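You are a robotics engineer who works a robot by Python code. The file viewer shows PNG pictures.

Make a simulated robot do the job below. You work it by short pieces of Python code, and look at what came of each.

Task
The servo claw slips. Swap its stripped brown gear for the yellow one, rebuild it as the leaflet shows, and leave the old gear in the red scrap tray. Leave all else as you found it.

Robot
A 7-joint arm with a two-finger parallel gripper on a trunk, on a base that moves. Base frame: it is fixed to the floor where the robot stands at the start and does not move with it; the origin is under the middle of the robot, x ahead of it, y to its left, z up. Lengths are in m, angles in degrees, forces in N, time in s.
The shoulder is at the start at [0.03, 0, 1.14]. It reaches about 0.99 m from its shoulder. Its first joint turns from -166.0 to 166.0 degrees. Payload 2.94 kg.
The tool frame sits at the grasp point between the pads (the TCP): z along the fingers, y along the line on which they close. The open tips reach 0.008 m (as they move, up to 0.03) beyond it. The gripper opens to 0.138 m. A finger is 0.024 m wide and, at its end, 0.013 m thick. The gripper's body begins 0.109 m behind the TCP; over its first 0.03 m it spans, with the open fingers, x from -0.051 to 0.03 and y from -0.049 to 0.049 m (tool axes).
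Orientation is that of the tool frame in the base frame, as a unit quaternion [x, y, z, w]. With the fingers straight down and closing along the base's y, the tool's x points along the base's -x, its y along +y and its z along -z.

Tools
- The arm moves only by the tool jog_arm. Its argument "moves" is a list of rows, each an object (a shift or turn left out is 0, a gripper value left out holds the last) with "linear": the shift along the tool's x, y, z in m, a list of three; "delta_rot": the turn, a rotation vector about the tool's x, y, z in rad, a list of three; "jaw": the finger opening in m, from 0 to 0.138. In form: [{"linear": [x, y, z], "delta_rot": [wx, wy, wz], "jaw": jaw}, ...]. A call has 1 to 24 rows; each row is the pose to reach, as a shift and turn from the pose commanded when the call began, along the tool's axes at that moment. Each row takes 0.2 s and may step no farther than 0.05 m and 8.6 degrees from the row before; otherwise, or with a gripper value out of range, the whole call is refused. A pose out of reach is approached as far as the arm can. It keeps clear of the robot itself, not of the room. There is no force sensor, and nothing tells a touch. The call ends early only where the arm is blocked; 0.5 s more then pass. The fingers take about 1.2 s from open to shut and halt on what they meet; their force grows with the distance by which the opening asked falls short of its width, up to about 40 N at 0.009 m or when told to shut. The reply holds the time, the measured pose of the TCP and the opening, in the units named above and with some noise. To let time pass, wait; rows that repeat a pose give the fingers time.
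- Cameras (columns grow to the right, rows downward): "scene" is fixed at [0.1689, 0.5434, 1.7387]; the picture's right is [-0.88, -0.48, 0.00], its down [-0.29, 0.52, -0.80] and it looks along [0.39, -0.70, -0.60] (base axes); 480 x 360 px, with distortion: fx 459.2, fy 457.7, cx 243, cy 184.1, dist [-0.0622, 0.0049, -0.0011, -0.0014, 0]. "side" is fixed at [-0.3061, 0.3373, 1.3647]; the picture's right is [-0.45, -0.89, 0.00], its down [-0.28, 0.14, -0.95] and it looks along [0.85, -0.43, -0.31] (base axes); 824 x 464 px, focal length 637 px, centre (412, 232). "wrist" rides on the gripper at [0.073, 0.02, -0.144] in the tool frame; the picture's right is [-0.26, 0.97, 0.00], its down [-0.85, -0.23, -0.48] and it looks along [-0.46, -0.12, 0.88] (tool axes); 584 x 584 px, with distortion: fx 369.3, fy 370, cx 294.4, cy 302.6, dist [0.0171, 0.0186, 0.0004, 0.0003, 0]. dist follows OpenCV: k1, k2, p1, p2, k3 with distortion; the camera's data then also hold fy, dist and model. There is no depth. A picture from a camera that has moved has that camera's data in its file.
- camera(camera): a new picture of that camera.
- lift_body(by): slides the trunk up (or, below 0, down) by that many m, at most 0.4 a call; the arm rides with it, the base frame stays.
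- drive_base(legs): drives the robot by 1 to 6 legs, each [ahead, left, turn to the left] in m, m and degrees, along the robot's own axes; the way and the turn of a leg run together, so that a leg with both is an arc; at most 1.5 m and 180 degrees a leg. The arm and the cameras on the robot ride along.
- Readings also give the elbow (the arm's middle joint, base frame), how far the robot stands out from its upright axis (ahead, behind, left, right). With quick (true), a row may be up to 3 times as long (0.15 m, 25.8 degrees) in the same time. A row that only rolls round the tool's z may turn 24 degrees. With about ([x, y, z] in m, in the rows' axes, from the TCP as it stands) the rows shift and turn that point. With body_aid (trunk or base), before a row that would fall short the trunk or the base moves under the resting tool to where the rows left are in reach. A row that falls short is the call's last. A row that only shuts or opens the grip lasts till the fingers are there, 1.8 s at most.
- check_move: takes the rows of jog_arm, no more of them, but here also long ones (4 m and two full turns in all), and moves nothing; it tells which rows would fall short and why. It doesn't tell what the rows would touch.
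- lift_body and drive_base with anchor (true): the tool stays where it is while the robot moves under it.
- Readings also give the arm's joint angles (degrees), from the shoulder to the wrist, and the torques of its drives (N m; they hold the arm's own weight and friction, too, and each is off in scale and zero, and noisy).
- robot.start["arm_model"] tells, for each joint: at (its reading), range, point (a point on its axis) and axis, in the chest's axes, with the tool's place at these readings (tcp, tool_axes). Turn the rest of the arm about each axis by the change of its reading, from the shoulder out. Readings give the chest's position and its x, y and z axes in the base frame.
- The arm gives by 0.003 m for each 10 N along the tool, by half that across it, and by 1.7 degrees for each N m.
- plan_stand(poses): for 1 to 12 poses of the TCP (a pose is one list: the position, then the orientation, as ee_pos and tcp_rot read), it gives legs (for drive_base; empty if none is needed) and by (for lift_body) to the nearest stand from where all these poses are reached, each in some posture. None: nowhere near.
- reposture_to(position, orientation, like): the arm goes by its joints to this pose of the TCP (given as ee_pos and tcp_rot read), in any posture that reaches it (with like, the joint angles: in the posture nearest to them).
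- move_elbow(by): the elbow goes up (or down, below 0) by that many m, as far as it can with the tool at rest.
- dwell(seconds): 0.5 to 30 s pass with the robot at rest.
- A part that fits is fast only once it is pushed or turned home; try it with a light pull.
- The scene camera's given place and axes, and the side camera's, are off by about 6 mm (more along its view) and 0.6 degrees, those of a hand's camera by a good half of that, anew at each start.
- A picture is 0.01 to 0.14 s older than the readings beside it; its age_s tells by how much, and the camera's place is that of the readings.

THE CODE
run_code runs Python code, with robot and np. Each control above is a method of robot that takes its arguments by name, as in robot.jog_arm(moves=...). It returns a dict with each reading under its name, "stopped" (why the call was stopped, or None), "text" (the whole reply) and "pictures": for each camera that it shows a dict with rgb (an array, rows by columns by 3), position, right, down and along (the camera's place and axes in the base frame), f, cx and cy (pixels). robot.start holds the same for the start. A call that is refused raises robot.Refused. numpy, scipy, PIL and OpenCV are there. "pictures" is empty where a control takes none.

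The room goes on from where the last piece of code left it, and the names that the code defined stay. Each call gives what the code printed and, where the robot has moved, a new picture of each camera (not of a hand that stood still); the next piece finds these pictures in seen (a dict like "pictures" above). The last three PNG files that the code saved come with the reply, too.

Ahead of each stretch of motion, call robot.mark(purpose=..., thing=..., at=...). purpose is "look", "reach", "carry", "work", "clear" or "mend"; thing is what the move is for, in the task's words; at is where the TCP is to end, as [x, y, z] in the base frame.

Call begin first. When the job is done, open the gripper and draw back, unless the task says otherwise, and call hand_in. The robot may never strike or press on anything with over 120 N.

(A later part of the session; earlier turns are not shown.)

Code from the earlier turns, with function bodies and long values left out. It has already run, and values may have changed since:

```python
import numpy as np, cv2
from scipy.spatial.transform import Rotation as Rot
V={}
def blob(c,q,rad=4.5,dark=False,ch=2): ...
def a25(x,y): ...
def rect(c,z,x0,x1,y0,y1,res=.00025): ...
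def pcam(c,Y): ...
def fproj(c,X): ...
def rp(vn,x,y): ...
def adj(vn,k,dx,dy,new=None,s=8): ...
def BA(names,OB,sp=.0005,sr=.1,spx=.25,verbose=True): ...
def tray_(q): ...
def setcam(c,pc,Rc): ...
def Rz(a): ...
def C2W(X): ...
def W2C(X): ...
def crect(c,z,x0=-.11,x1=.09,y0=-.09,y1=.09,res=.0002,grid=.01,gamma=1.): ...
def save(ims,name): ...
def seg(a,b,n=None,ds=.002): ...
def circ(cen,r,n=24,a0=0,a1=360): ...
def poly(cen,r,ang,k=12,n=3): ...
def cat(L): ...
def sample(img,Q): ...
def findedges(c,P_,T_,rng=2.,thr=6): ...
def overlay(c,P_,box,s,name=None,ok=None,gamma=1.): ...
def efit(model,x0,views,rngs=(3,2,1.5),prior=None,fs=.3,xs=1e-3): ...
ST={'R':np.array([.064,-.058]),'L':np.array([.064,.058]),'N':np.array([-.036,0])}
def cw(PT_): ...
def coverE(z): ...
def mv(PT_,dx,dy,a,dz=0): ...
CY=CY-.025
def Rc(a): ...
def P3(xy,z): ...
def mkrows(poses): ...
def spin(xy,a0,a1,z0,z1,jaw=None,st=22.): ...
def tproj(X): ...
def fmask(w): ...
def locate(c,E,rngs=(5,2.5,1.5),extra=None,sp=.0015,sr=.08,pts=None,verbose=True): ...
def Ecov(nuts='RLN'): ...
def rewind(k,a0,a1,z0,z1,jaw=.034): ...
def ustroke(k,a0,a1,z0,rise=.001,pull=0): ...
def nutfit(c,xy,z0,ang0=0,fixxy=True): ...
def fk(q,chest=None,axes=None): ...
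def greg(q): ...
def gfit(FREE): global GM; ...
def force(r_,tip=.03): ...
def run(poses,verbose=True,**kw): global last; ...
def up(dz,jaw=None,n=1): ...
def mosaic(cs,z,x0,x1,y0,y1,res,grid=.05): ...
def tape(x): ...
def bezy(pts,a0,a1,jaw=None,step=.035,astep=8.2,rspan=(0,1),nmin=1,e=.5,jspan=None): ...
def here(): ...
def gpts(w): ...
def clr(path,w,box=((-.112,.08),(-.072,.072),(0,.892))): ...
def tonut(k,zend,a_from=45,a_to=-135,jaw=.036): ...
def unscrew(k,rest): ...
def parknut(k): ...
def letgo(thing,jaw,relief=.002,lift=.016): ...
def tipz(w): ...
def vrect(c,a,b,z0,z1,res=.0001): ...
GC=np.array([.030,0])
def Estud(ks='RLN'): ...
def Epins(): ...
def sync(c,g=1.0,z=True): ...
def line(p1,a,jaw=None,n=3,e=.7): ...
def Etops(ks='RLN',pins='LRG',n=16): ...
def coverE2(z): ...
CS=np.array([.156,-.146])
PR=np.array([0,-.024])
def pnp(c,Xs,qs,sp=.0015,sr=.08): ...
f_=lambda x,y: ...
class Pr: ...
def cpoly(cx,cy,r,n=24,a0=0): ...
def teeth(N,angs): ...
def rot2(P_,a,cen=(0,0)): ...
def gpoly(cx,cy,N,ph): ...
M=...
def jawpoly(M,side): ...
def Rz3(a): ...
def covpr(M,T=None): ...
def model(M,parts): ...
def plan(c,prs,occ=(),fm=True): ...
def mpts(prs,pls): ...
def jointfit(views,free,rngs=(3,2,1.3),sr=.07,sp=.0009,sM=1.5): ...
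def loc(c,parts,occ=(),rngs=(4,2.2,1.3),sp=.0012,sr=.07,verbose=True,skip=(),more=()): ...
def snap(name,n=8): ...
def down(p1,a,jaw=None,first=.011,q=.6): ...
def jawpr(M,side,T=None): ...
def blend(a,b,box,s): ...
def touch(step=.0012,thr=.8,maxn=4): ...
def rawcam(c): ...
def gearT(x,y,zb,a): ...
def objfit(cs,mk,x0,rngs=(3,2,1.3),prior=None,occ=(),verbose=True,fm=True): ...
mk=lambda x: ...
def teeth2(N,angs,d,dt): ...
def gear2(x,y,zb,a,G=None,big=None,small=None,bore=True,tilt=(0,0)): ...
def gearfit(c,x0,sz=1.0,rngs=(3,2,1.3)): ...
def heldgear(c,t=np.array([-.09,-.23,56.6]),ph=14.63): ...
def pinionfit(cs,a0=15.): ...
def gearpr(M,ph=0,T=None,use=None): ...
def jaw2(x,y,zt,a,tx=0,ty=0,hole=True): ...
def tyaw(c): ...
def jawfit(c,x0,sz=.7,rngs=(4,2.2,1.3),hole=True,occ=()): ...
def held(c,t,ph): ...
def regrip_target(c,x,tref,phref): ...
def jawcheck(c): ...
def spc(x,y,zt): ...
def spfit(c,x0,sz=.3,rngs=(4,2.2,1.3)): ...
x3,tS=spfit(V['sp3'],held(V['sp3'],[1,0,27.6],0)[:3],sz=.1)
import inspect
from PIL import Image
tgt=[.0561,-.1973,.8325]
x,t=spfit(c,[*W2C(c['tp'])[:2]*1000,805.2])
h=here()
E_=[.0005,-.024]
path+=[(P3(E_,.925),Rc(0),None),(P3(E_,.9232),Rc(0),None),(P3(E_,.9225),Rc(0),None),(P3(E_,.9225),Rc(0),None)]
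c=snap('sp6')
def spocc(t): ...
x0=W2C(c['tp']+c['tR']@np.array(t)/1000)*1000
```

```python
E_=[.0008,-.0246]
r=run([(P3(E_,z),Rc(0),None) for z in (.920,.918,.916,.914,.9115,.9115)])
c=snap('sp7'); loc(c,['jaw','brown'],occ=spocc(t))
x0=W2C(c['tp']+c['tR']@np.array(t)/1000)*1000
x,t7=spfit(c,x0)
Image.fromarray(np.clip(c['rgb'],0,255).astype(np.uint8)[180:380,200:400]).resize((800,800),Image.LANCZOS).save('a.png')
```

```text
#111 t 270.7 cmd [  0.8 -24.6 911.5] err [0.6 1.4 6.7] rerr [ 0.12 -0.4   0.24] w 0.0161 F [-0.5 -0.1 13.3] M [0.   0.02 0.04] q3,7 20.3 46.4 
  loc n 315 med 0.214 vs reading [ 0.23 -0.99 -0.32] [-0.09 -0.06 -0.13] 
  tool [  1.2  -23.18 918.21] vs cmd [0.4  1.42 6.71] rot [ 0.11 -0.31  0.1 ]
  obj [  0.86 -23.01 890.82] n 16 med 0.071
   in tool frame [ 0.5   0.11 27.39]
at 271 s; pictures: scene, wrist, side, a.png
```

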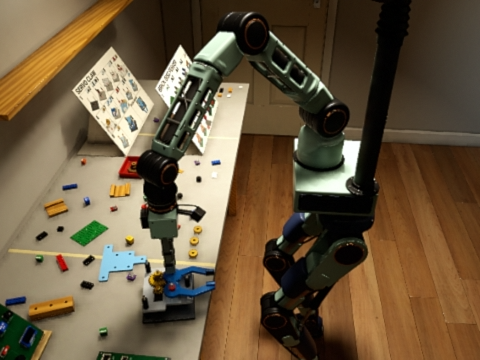

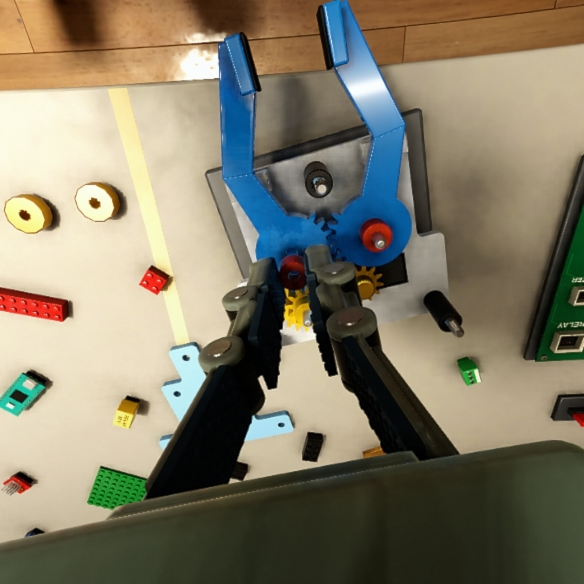

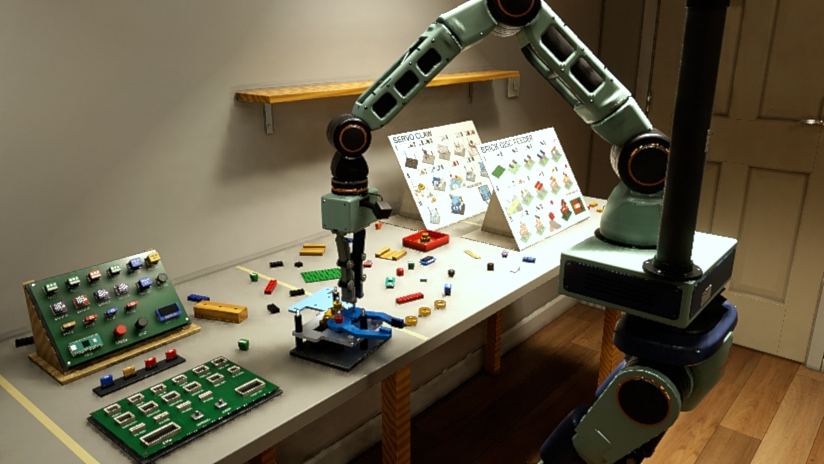

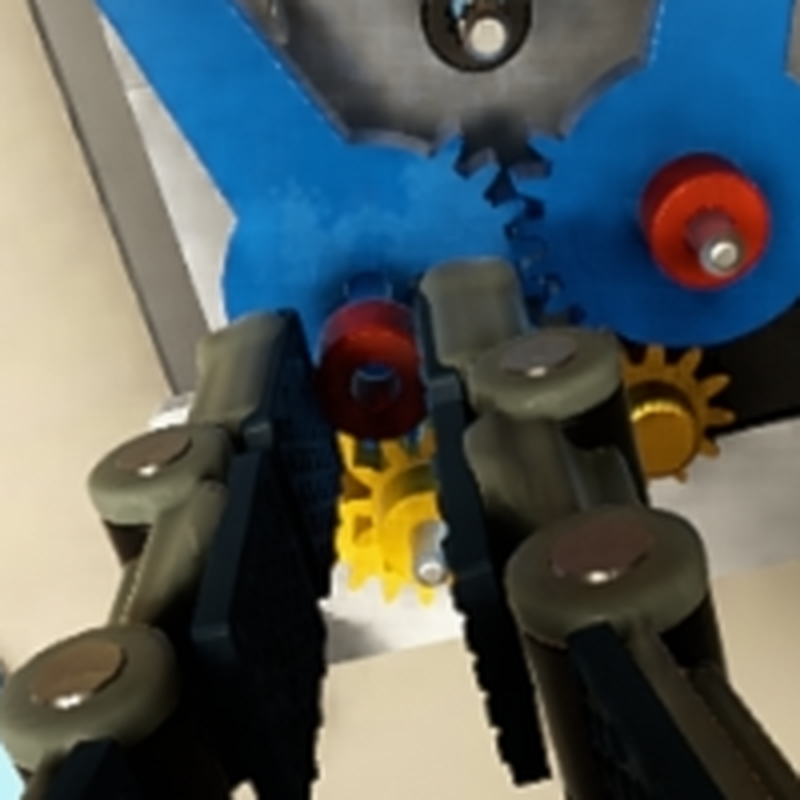

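```python
robot.mark(purpose='mend',thing='right red spacer',at=[float(a) for a in P3(PR,.920)])
r=run([(P3(E_,.918),Rc(0),None),(P3([.0003,-.0250],.9205),Rc(0),None),(P3([.0003,-.0250],.920),Rc(0),None)])
c=snap('sp8'); loc(c,['jaw','brown'],occ=spocc(t))
x0=W2C(c['tp']+c['tR']@np.array(t)/1000)*1000
x,t8=spfit(c,x0)
c2=V['sp2']; loc(c2,['jaw','brown'],occ=spocc(tS)); x2,t2=spfit(c2,W2C(c2['tp']+c2['tR']@np.array(tS)/1000)*1000)
Image.fromarray(np.clip(c['rgb'],0,255).astype(np.uint8)[180:380,200:400]).resize((800,800),Image.LANCZOS).save('a.png')
```

```text
#112 t 271.3 cmd [  0.3 -25.  920. ] err [-0.3 -0.1  0.7] rerr [-0.03 -0.11  0.24] w 0.0161 F [ 0.4 -0.1 -1.6] M [-0.   -0.03 -0.01] q3,7 20.3 46.3 
  loc n 305 med 0.204 vs reading [ 0.71 -0.31  0.3 ] [-0.08 -0.05 -0.05] 
  tool [ -0.27 -24.49 919.18] vs cmd [-0.57  0.51 -0.82] rot [-0.18 -0.11  0.11]
  obj [ -0.72 -24.49 891.79] n 17 med 0.118
   in tool frame [ 0.5   0.09 27.38]
  loc n 308 med 0.16 vs reading [ 0.39 -0.63  0.39] [-0.09 -0.02 -0.05] 
  tool [  0.96 -24.31 897.4 ] vs cmd [ 0.96 -0.31  0.6 ] rot [-0.21 -0.34  0.01]
  obj [ -0.26 -24.15 869.78] n 18 med 0.288
   in tool frame [ 1.39  0.26 27.61]
at 271 s; pictures: scene, wrist, side, a.png
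```

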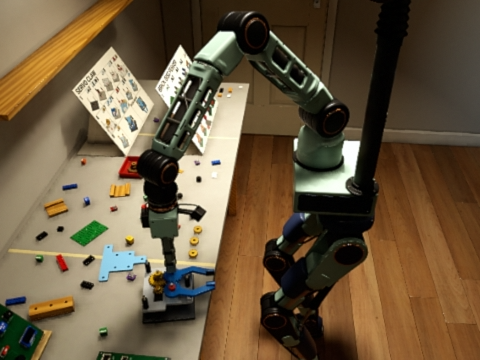

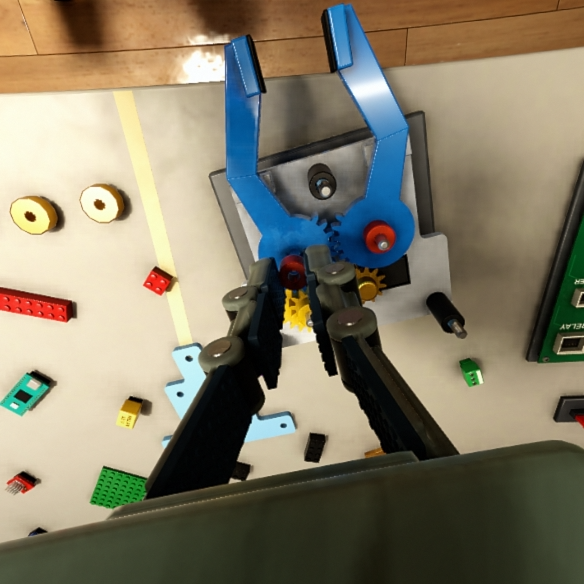

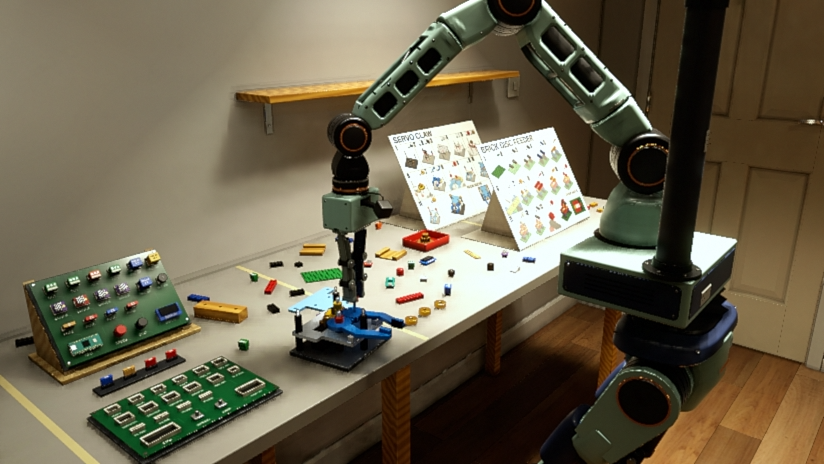

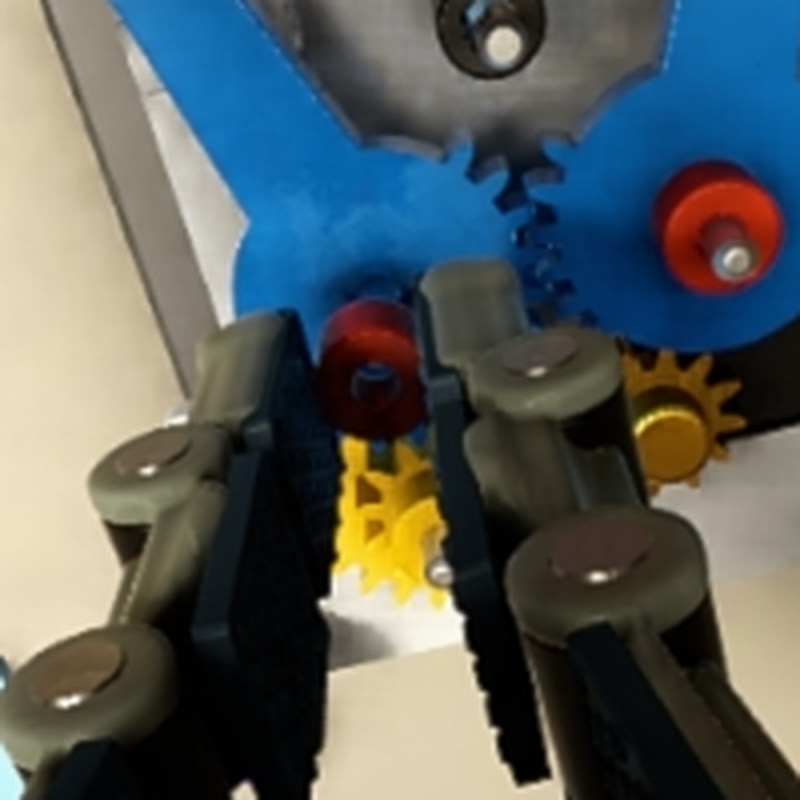

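```python
robot.mark(purpose='carry',thing='right red spacer',at=[float(a) for a in P3(PR,.8974)])
E_=[.0003,-.0250]
r=run([(P3(E_,z),Rc(0),None) for z in (.9188,.9176,.9164,.9150,.9150)])
c=snap('sp9'); loc(c,['jaw','brown'],occ=spocc(t))
x0=W2C(c['tp']+c['tR']@np.array(t)/1000)*1000
x,t8=spfit(c,x0)
Image.fromarray(np.clip(c['rgb'],0,255).astype(np.uint8)[180:380,200:400]).resize((800,800),Image.LANCZOS).save('a.png')
```

```text
#113 t 272.4 cmd [  0.3 -25.  915. ] err [0.6 1.1 1.3] rerr [0.   0.   0.24] w 0.0161 F [-0.1 -0.1  1.1] M [0.02 0.07 0.08] q3,7 20.1 46.4 
  loc n 310 med 0.204 vs reading [0.4  0.05 0.09] [-0.09 -0.04 -0.12] 
  tool [  0.12 -24.27 915.09] vs cmd [-0.18  0.73  0.09] rot [-0.12 -0.05  0.1 ]
  obj [ -0.49 -24.45 887.7 ] n 15 med 0.133
   in tool frame [ 0.64 -0.13 27.39]
at 272 s; pictures: scene, wrist, side, a.png
```

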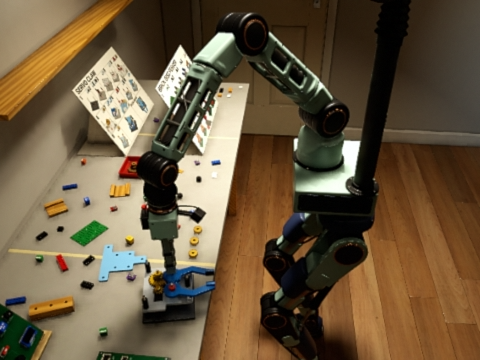

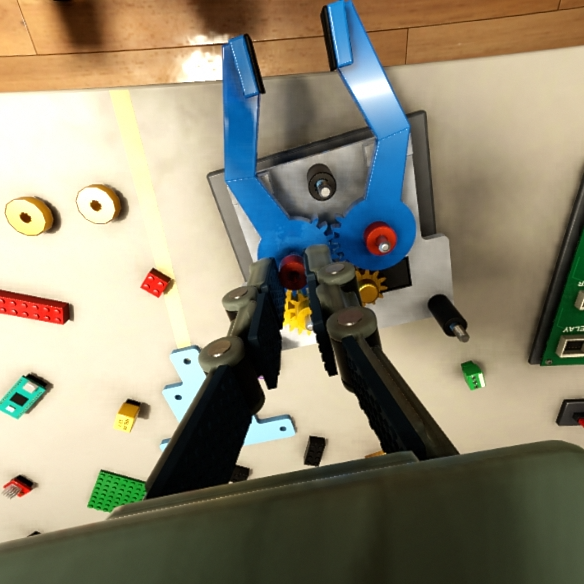

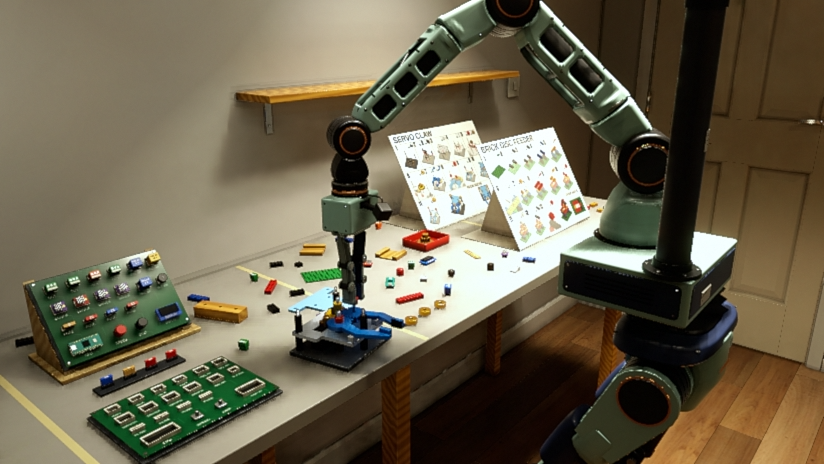

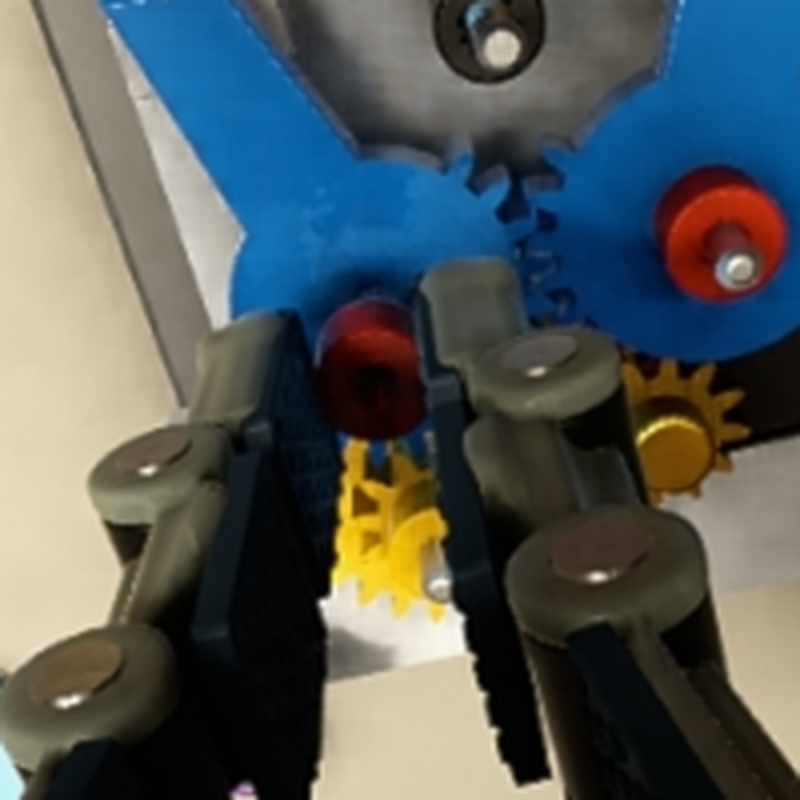

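```python
E_=[.0004,-.0248]
r=run([(P3(E_,z),Rc(0),None) for z in (.9125,.909,.905,.9015,.899,.8975,.8970,.8970)])
c=snap('sp10'); loc(c,['jaw','brown'],occ=spocc(t))
x0=W2C(c['tp']+c['tR']@np.array(t)/1000)*1000
x,t8=spfit(c,x0)
Image.fromarray(np.clip(c['rgb'],0,255).astype(np.uint8)[180:380,200:400]).resize((800,800),Image.LANCZOS).save('a.png')
```

```text
#114 t 274.2 cmd [  0.4 -24.8 897. ] err [-1.1  0.7  2.4] rerr [ 0.11 -0.03  0.24] w 0.0161 F [-0.1  0.5  1.4] M [-0.04 -0.01 -0.05] q3,7 19.4 46.9 
  loc n 295 med 0.183 vs reading [-0.31 -0.74 -0.1 ] [-0.12 -0.05 -0.09] 
  tool [ -0.67 -24.17 898.04] vs cmd [-1.07  0.63  1.04] rot [ 0.01 -0.11  0.11]
  obj [ -1.19 -23.7  870.63] n 19 med 0.337
   in tool frame [ 0.57  0.47 27.41]
at 274 s; pictures: scene, wrist, side, a.png
```

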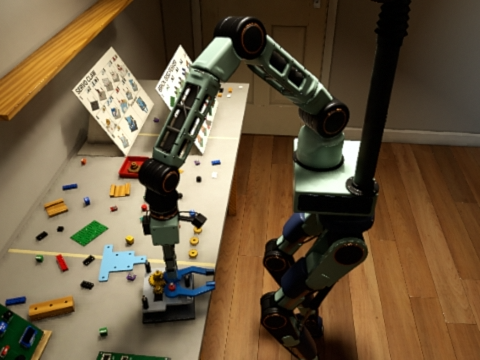

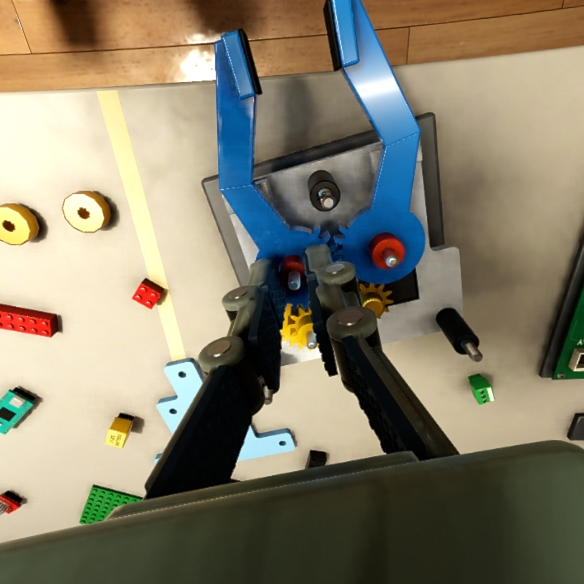

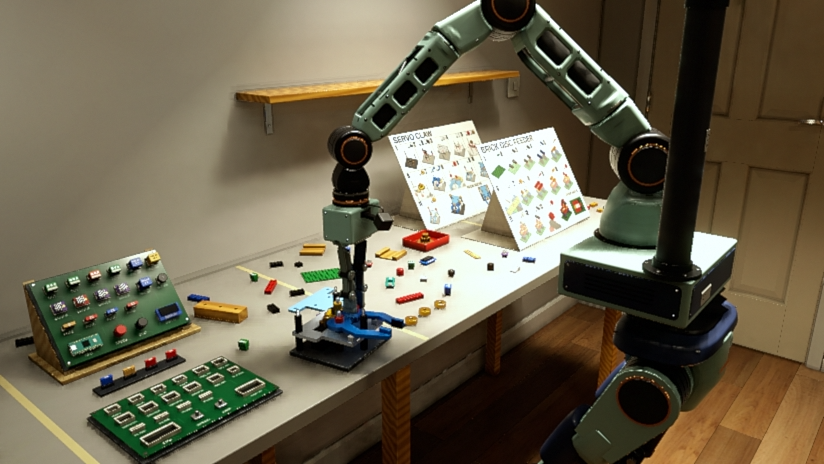

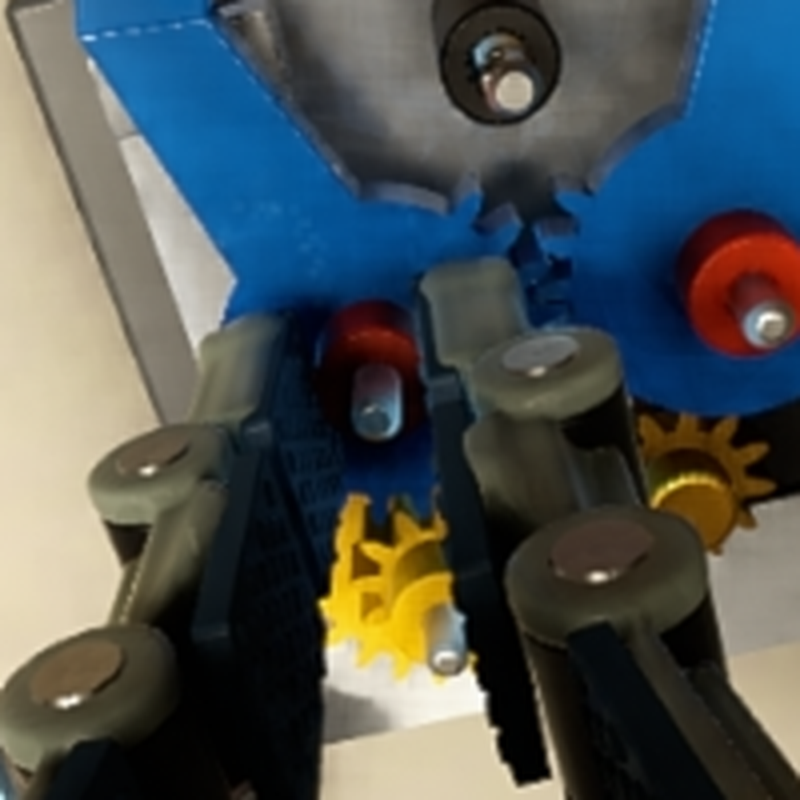

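```python
robot.mark(purpose='clear',thing='right red spacer',at=[float(a) for a in P3(PR,.94)])
r=run([(P3(E_,.8962),Rc(0),None),(P3(E_,.8962),Rc(0),.027),(P3(E_,.905),Rc(0),.027),(P3(E_,.922),Rc(0),.027),(P3([.002,-.026],.940),Rc(0),.034)])
c=snap('sp11'); loc(c,['jaw','brown','sp'])
x,med,n=objfit([c],lambda x:spc(*x),[0,-24,869.8],prior=lambda x:np.array([x[0]/.3,(x[1]+24)/.3]))
x,med,n=objfit([c],lambda x:spc(*x),[0,24,869.8],prior=lambda x:np.array([x[0]/.3,(x[1]-24)/.3]))
Image.fromarray(np.clip(c['rgb'],0,255).astype(np.uint8)[130:380,200:450]).resize((1000,1000),Image.LANCZOS).save('a.png')
for k in ['cov0','cov1','cov2','cov3','cov4']:
    c=V[k]; print(k, np.round(W2C(c['cp'])*1000,2), np.round(W2C(c['tp'])*1000,2), tyaw(c), c['w'])
Image.fromarray(np.hstack([np.clip(V[k]['rgb'],0,255).astype(np.uint8) for k in ['cov2','cov4']])).save('b.png')
```

```text
#115 t 276.1 cmd [  2. -26. 940.] err [-1.1 -1.6  0.6] rerr [ 0.11 -0.03  0.24] w 0.0335 F [-0.1  0.1 -0.3] M [ 0.05 -0.02  0.07] q3,7 20.6 45.2 
  loc n 364 med 0.186 vs reading [ 0.84  0.08 -0.53] [-0.11 -0.09 -0.09] 
  tool [  2.08 -26.03 939.51] vs cmd [ 0.08 -0.03 -0.49] rot [-0.06 -0.06  0.19]
  obj [ -0.08 -24.22 868.63] n 33 med 0.236
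  obj [ -0.09  24.06 870.21] n 42 med 0.287
cov0 [ 30.   0. 945.] [ 29.03   0.56 945.36] -0.054554048733145066 0.0862
cov1 [ 30.    0.  903.7] [ 29.27  -0.02 901.25] 0.0635230228730208 0.0819
cov2 [ 30.3   0.  905.4] [ 30.03  -0.05 904.08] 0.009722760881260228 0.072
Traceback (most recent call last):
  File "code92", line 8, in <module>
    c=V[k]; print(k, np.round(W2C(c['cp'])*1000,2), np.round(W2C(c['tp'])*1000,2), tyaw(c), c['w'])
                                                                 ~^^^^^^
KeyError: 'tp'
at 276 s; pictures: scene, wrist, side, a.png
```

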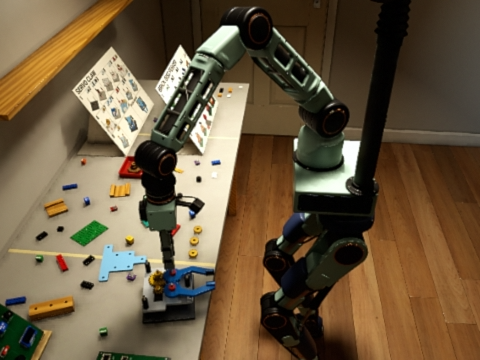

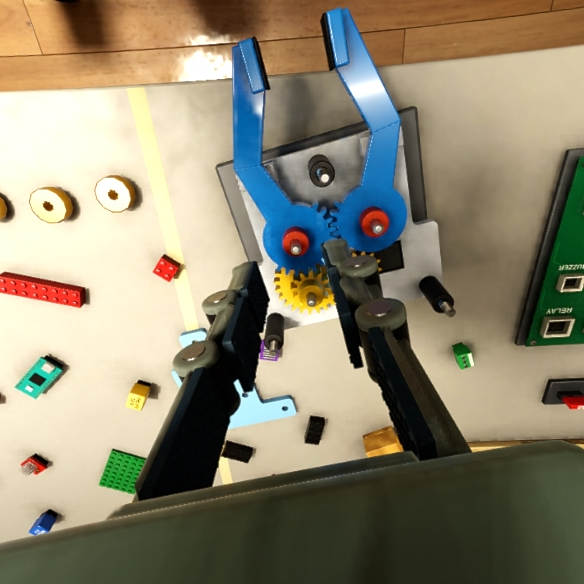

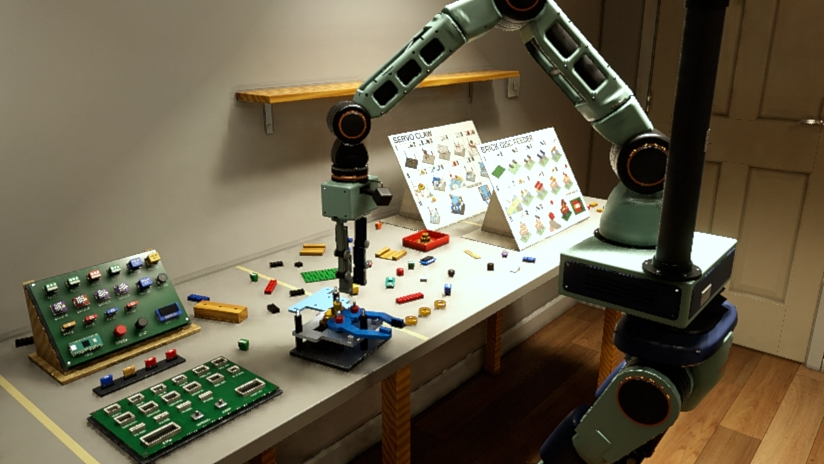

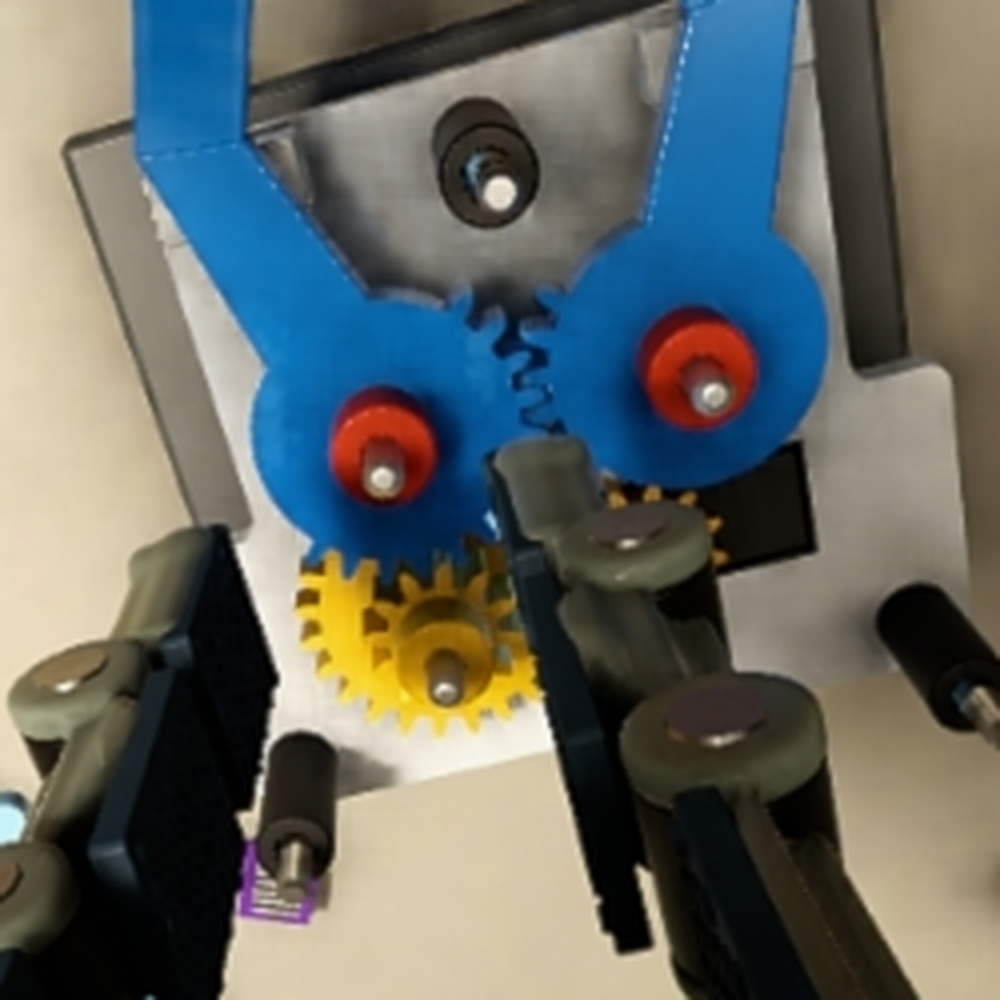

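```python
print(CS,GC)
h=here(); CSx=np.array(CS)
path=bezy([h,[.04,-.05,.96],[*CSx,.96],[*CSx,.90],[*CSx,.862]],0,0,.083,step=.04)
path+=[(P3(CSx,.856),Rc(0),.083),(P3(CSx,.855),Rc(0),.083)]
print(len(path),clr(path,.083,box=((-.112,.08),(-.072,.072),(0,.885))))
robot.mark(purpose='reach',thing='light-blue cover',at=[float(a) for a in P3(CSx,.8277)])
r=run(path)
c=snap('cov5'); rawcam(c)
Image.fromarray(np.hstack([np.clip(V[k]['rgb'],0,255).astype(np.uint8) for k in ['cov2','cov4']])).save('b.png')
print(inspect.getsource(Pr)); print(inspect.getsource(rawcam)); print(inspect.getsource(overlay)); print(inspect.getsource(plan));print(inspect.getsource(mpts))
```

```text
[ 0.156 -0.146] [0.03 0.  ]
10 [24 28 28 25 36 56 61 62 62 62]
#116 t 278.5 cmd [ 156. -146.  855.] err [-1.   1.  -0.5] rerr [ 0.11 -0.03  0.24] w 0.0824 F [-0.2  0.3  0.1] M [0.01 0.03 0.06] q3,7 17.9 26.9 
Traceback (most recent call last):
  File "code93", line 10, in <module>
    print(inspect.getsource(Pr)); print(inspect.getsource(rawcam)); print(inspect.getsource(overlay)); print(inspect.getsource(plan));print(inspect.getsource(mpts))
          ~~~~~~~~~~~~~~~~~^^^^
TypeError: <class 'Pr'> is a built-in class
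at 279 s; pictures: scene, wrist, side, b.png
```

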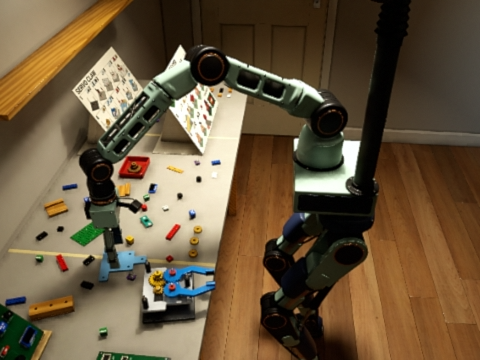

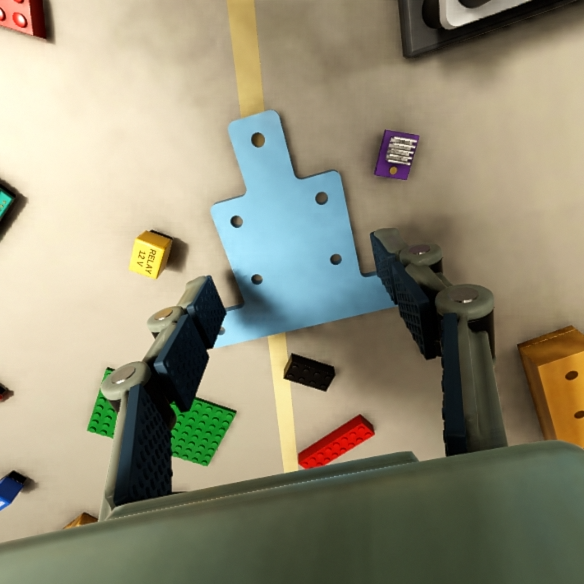

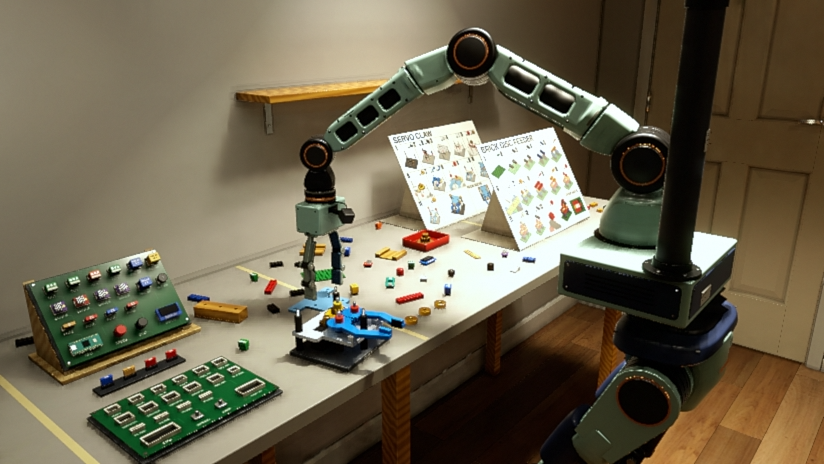

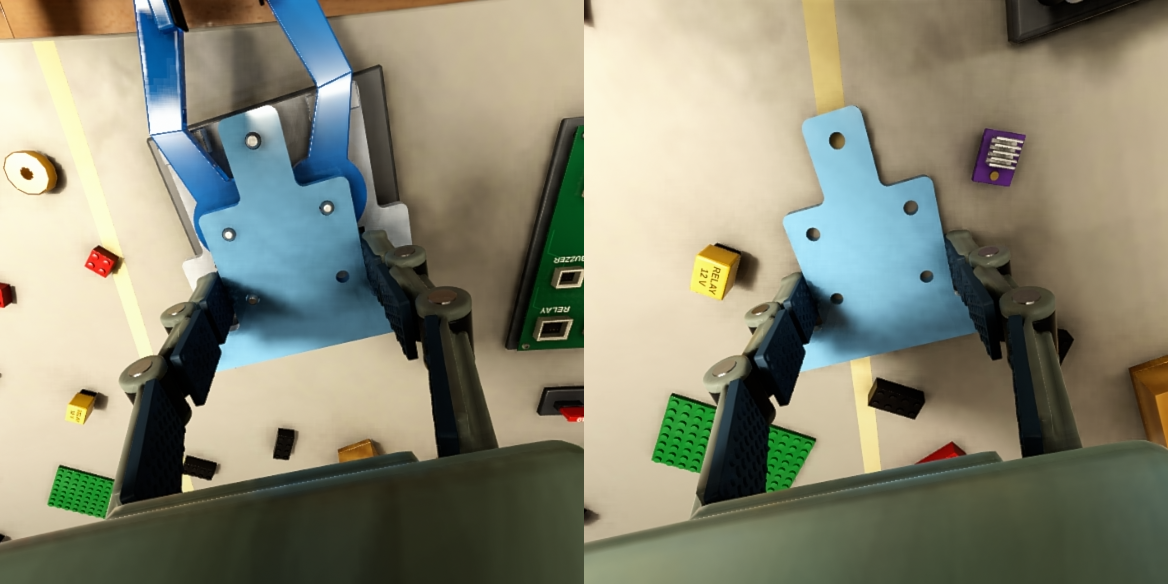

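```python
CP=np.array([(76,-70),(76,70),(52,70),(52,36),(-12,36),(-12,13),(-47,13),(-47,-13),(-12,-13),(-12,-36),(52,-36),(52,-70)],float)
HOL=[(-36,0,3.5),(0,24,3.3),(0,-24,3.3),(36,24,3.3),(36,-24,3.3),(64,58,3.5),(64,-58,3.5)]
def covobj(x,holes=True,P_=None,H=None):
    P_=CP if P_ is None else P_; H=HOL if H is None else H
    tl=x[4:6] if len(x)>4 else (0,0)
    R=Rz(x[3])@Rot.from_rotvec([tl[0],tl[1],0],degrees=True).as_matrix(); T=(R,np.array(x[:3],float))
    L=[Pr(P_-[30,0],-6,0,bot=True,name='cover',trim=4.5,T=T)]
    if holes: L+=[Pr(cpoly(a-30,b,r_,20),-.02,0.01,name='hole',T=T,trim=.1,ds=1.,topall=True) for a,b,r_ in H]
    return L
def covtool(c,x):
    R=Rz(CY)@Rz(x[3])@Rot.from_rotvec([*(x[4:6] if len(x)>4 else (0,0)),0],degrees=True).as_matrix()
    t=c['tR'].T@(C2W(np.array(x[:3])/1000)-c['tp'])*1000
    rv=Rot.from_matrix(c['tR'].T@R@(Rc(0).T@Rz(CY)).T).as_rotvec(degrees=True)
    print('   cover in tool',np.round(t,2),'rot',np.round(rv,2)); return t,c['tR'].T@R
c=V['cov5']; print(np.round(W2C(c['tp'])*1000,2))
x5,med,n=objfit([c],covobj,[156,-146,800,0],rngs=(6,3,2,1.3)); covtool(c,x5)
overlay(c,c['oE'][0],(190,90,420,370),4,'a.png',c['ook'])
c=V['cov4']; rawcam(c); print(np.round(W2C(c['tp'])*1000,2),np.round(W2C(c['cp'])*1000,2))
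x4,med,n=objfit([c],covobj,[156,-146,800,0],rngs=(6,3,2,1.3)); covtool(c,x4)
c=V['cov2']; 
x2,med,n=objfit([c],covobj,[30,0,876.6,0],rngs=(3,2,1.3)); covtool(c,x2)
overlay(c,c['oE'][0],(180,90,420,380),4,'b.png',c['ook'])
```

```text
[ 154.81 -145.2   855.59]
  obj [ 156.83 -146.23  799.37    0.05] n 238 med 0.071
   cover in tool [-1.92 -1.13 56.22] rot [0.09 0.09 0.11]
[ 155.72 -144.6   827.37] [ 156.  -146.   825.5]
  obj [ 156.1  -144.61  799.94   -0.02] n 187 med 0.16
   cover in tool [-0.2  -0.04 27.43] rot [0.06 0.39 0.07]
  obj [ 30.16  -0.06 876.38   0.01] n 176 med 0.182
   cover in tool [-0.17 -0.08 27.69] rot [ 0.13 -0.09 -0.  ]
at 279 s; pictures: a.png, b.png
```

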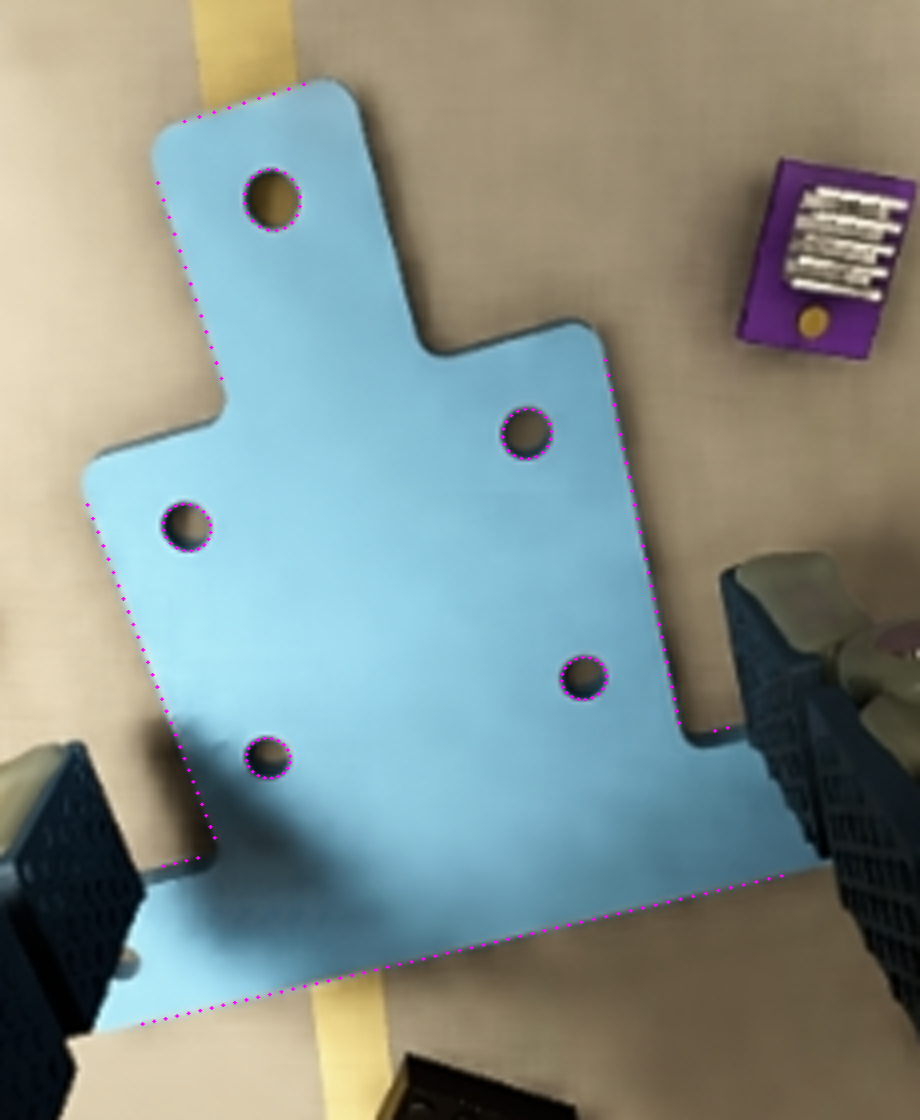

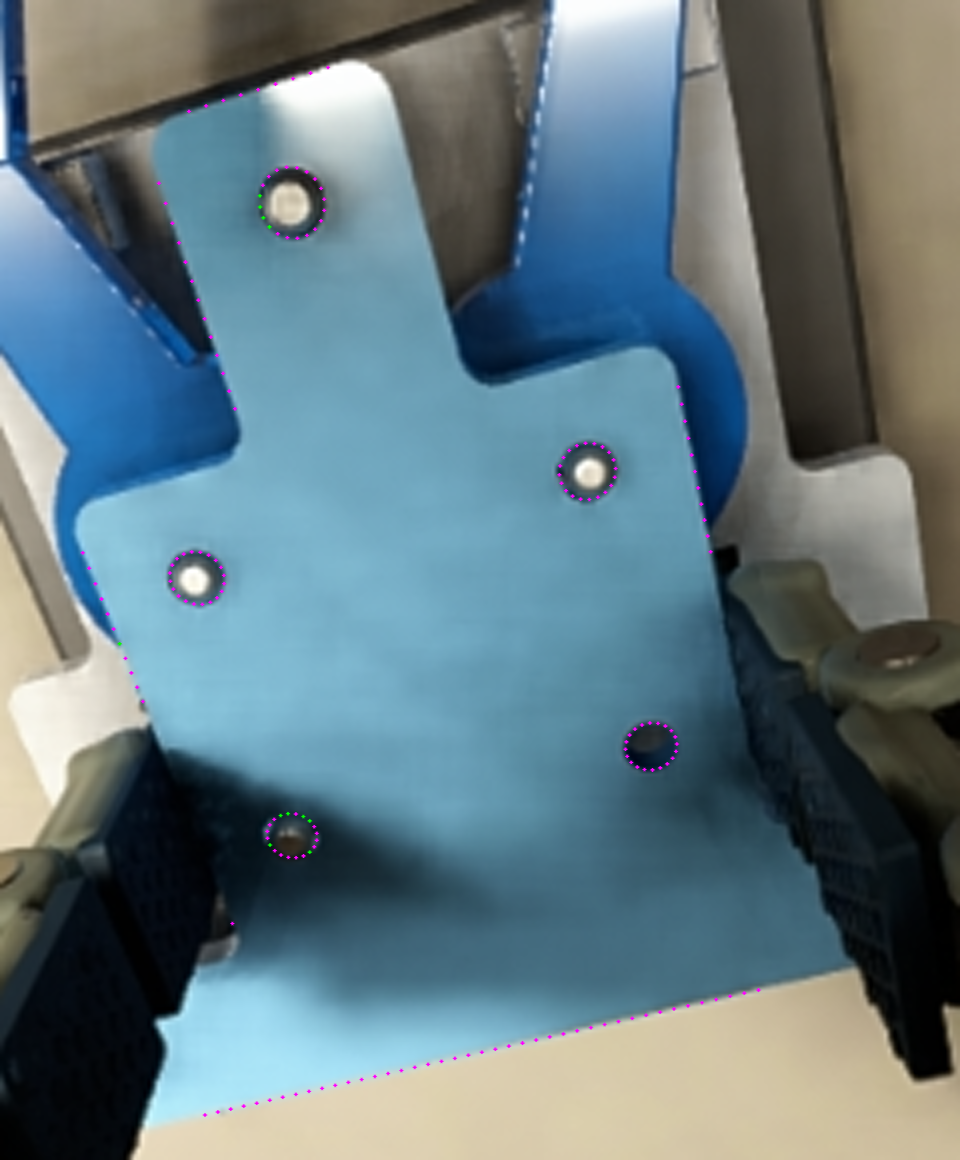

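```python
tgt=[.1570,-.1466,.8273]
r=run(down(tgt,0,.083)+[(C2W(tgt),Rc(0),.058)])
c=snap('cov6'); rawcam(c); print(np.round(W2C(c['tp'])*1000,2))
x6,med,n=objfit([c],covobj,[156.8,-146.2,799.6,0],rngs=(5,3,2,1.3)); tC,RC=covtool(c,x6)
overlay(c,c['oE'][0],(180,90,420,380),4,'a.png',c['ook'])
```

```text
#117 t 280.3 cmd [ 157.  -146.6  827.3] err [-1.2  0.3  0.9] rerr [0.   0.   0.24] w 0.072 F [ 0.2 -0.1 -0.6] M [ 0.02 -0.02 -0.01] q3,7 17.1 27.0 
[ 155.37 -146.41  827.31]
  obj [ 155.97 -146.47  798.98    0.04] n 186 med 0.097
   cover in tool [-0.55 -0.05 28.33] rot [-0.01  0.09  0.08]
at 280 s; pictures: scene, wrist, side, a.png
```

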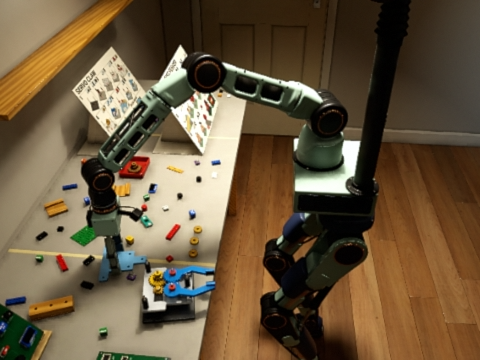

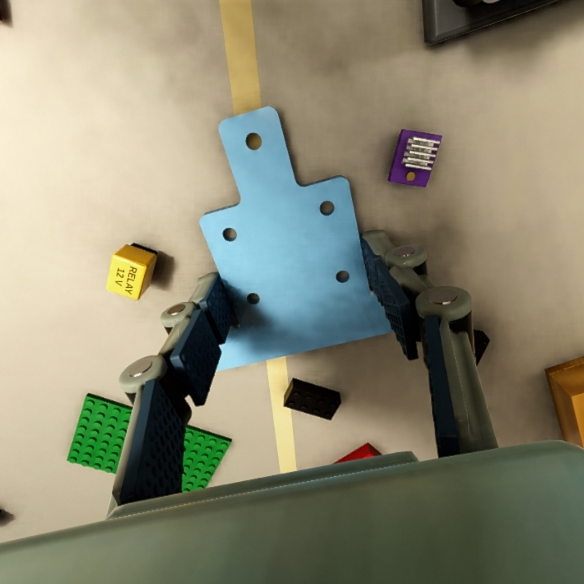

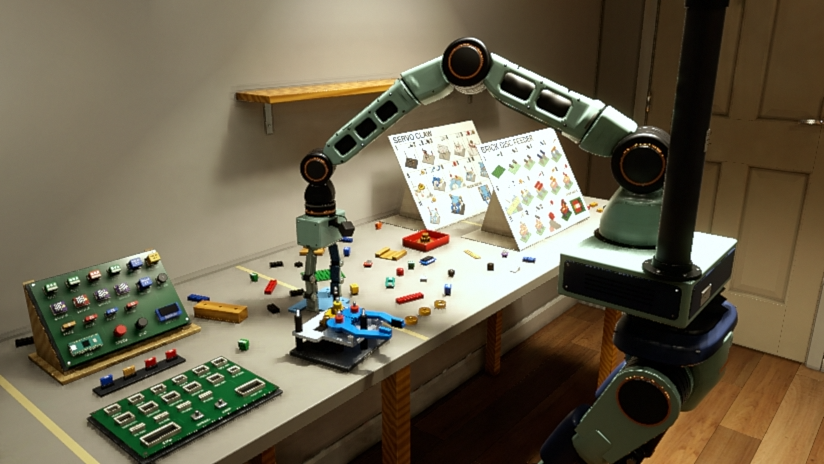

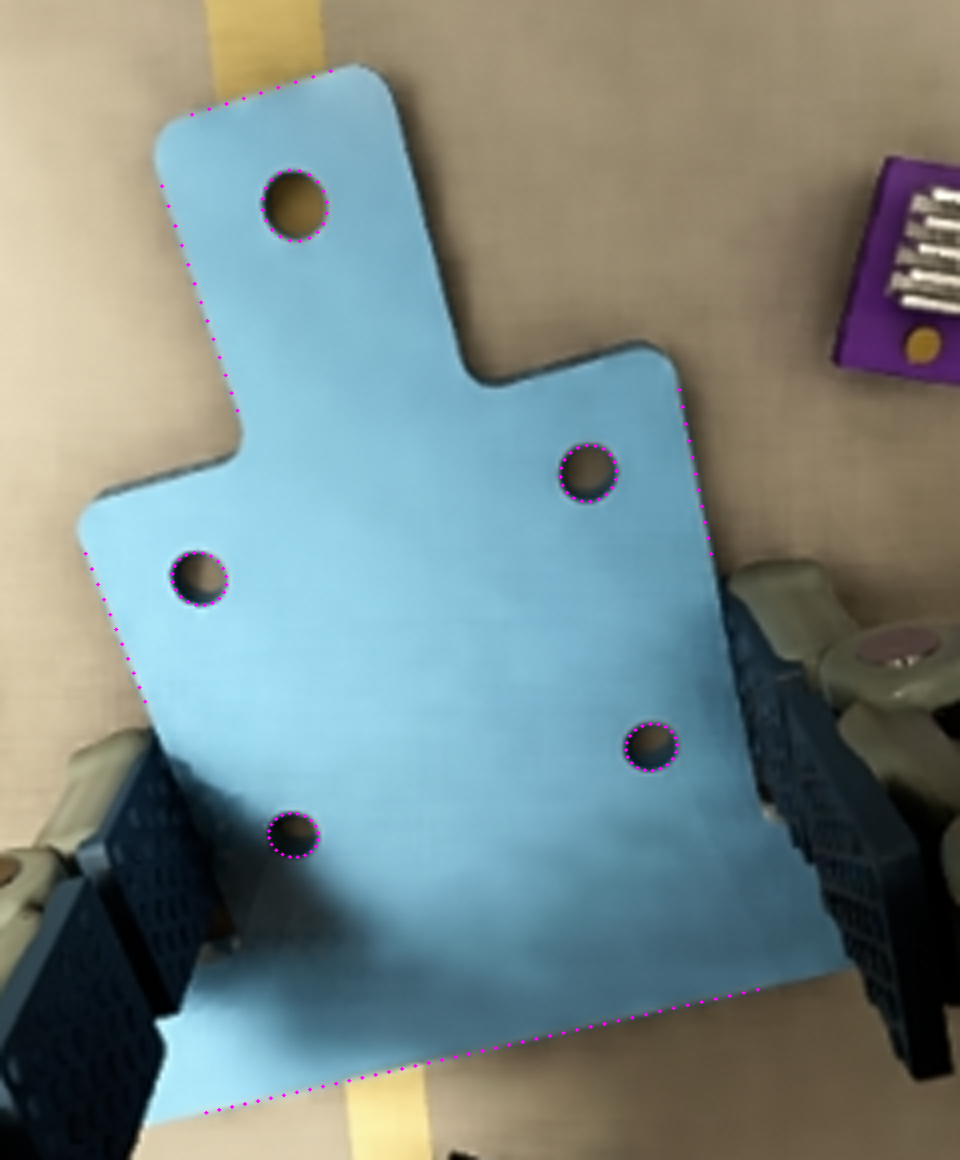

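```python
h=here(); E_=[.0296,0.0]
path=bezy([h,[h[0],h[1],.90],[h[0],h[1],.99],[*E_,.995],[*E_,.955],[*E_,.932]],0,0,None,step=.03)
path+=[(P3(E_,z),Rc(0),None) for z in (.928,.926,.925,.9245,.9245)]
def covclr(path):
    out=[]
    pts=np.vstack([np.linspace(CP[i],CP[(i+1)%len(CP)],12) for i in range(len(CP))])
    for p,R,j in path:
        q=W2C(p)*1000; X=np.c_[pts-[30,0]+q[:2],np.full(len(pts),q[2]-34.5)]
        lo=np.array([-112,-72,0]);hi=np.array([78,72,885.5])
        out.append(np.linalg.norm(np.maximum(0,np.maximum(lo-X,X-hi)),axis=1).min())
    return np.round(out).astype(int)
print(len(path),covclr(path))
assert covclr(path).min()>=4
robot.mark(purpose='carry',thing='light-blue cover',at=[float(a) for a in P3(E_,.905)])
r=run(path)
def covheld(c,t,Rr):
    R=Rz(CY).T@c['tR']@Rr; p=W2C(c['tp']+c['tR']@t/1000)*1000
    yaw=np.degrees(np.arctan2(R[1,0],R[0,0])); rv=Rot.from_matrix(Rz(yaw).T@R).as_rotvec(degrees=True)
    return np.array([*p,yaw,rv[0],rv[1]])
def covcheck(name):
    c=snap(name); loc(c,['jaw','brown','sp'],occ=lambda c:covobj(covheld(c,tC,RC),False)[:1])
    x0=covheld(c,tC,RC); print('  predicted',np.round(x0,2))
    x,med,n=objfit([c],covobj,x0,rngs=(3,2,1.3),prior=lambda x:(x[4:6]-x0[4:6])/1.); covtool(c,x)
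    overlay(c,np.vstack([c['oE'][0],c['E'][0]]),(130,20,450,380),3,'a.png',np.r_[c['ook'],c['ok']])
    return c,x
c,x=covcheck('cov7')
```

```text
18 [53 52 48 39 25 27 39 47 50 47 39 26 12  8  6  5  4  4]
#118 t 284.0 cmd [ 29.6   0.  924.5] err [-1.2  0.5  1.3] rerr [0.   0.   0.24] w 0.072 F [-0.2 -0.   0.1] M [0.01 0.01 0.06] q3,7 20.4 46.2 
  loc n 188 med 0.191 vs reading [0.58 0.7  0.74] [-0.09 -0.1  -0.09] 
  tool [ 28.9    0.93 924.21] vs cmd [-0.7   0.93 -0.29] rot [-0.12 -0.09  0.1 ]
  predicted [ 29.49   0.83 895.88   0.02  -0.11  -0.01]
  obj [ 29.47   0.82 895.8    0.03  -0.18  -0.01] n 181 med 0.167
   cover in tool [-0.52 -0.06 28.41] rot [0.06 0.08 0.07]
at 284 s; pictures: scene, wrist, side, a.png
```

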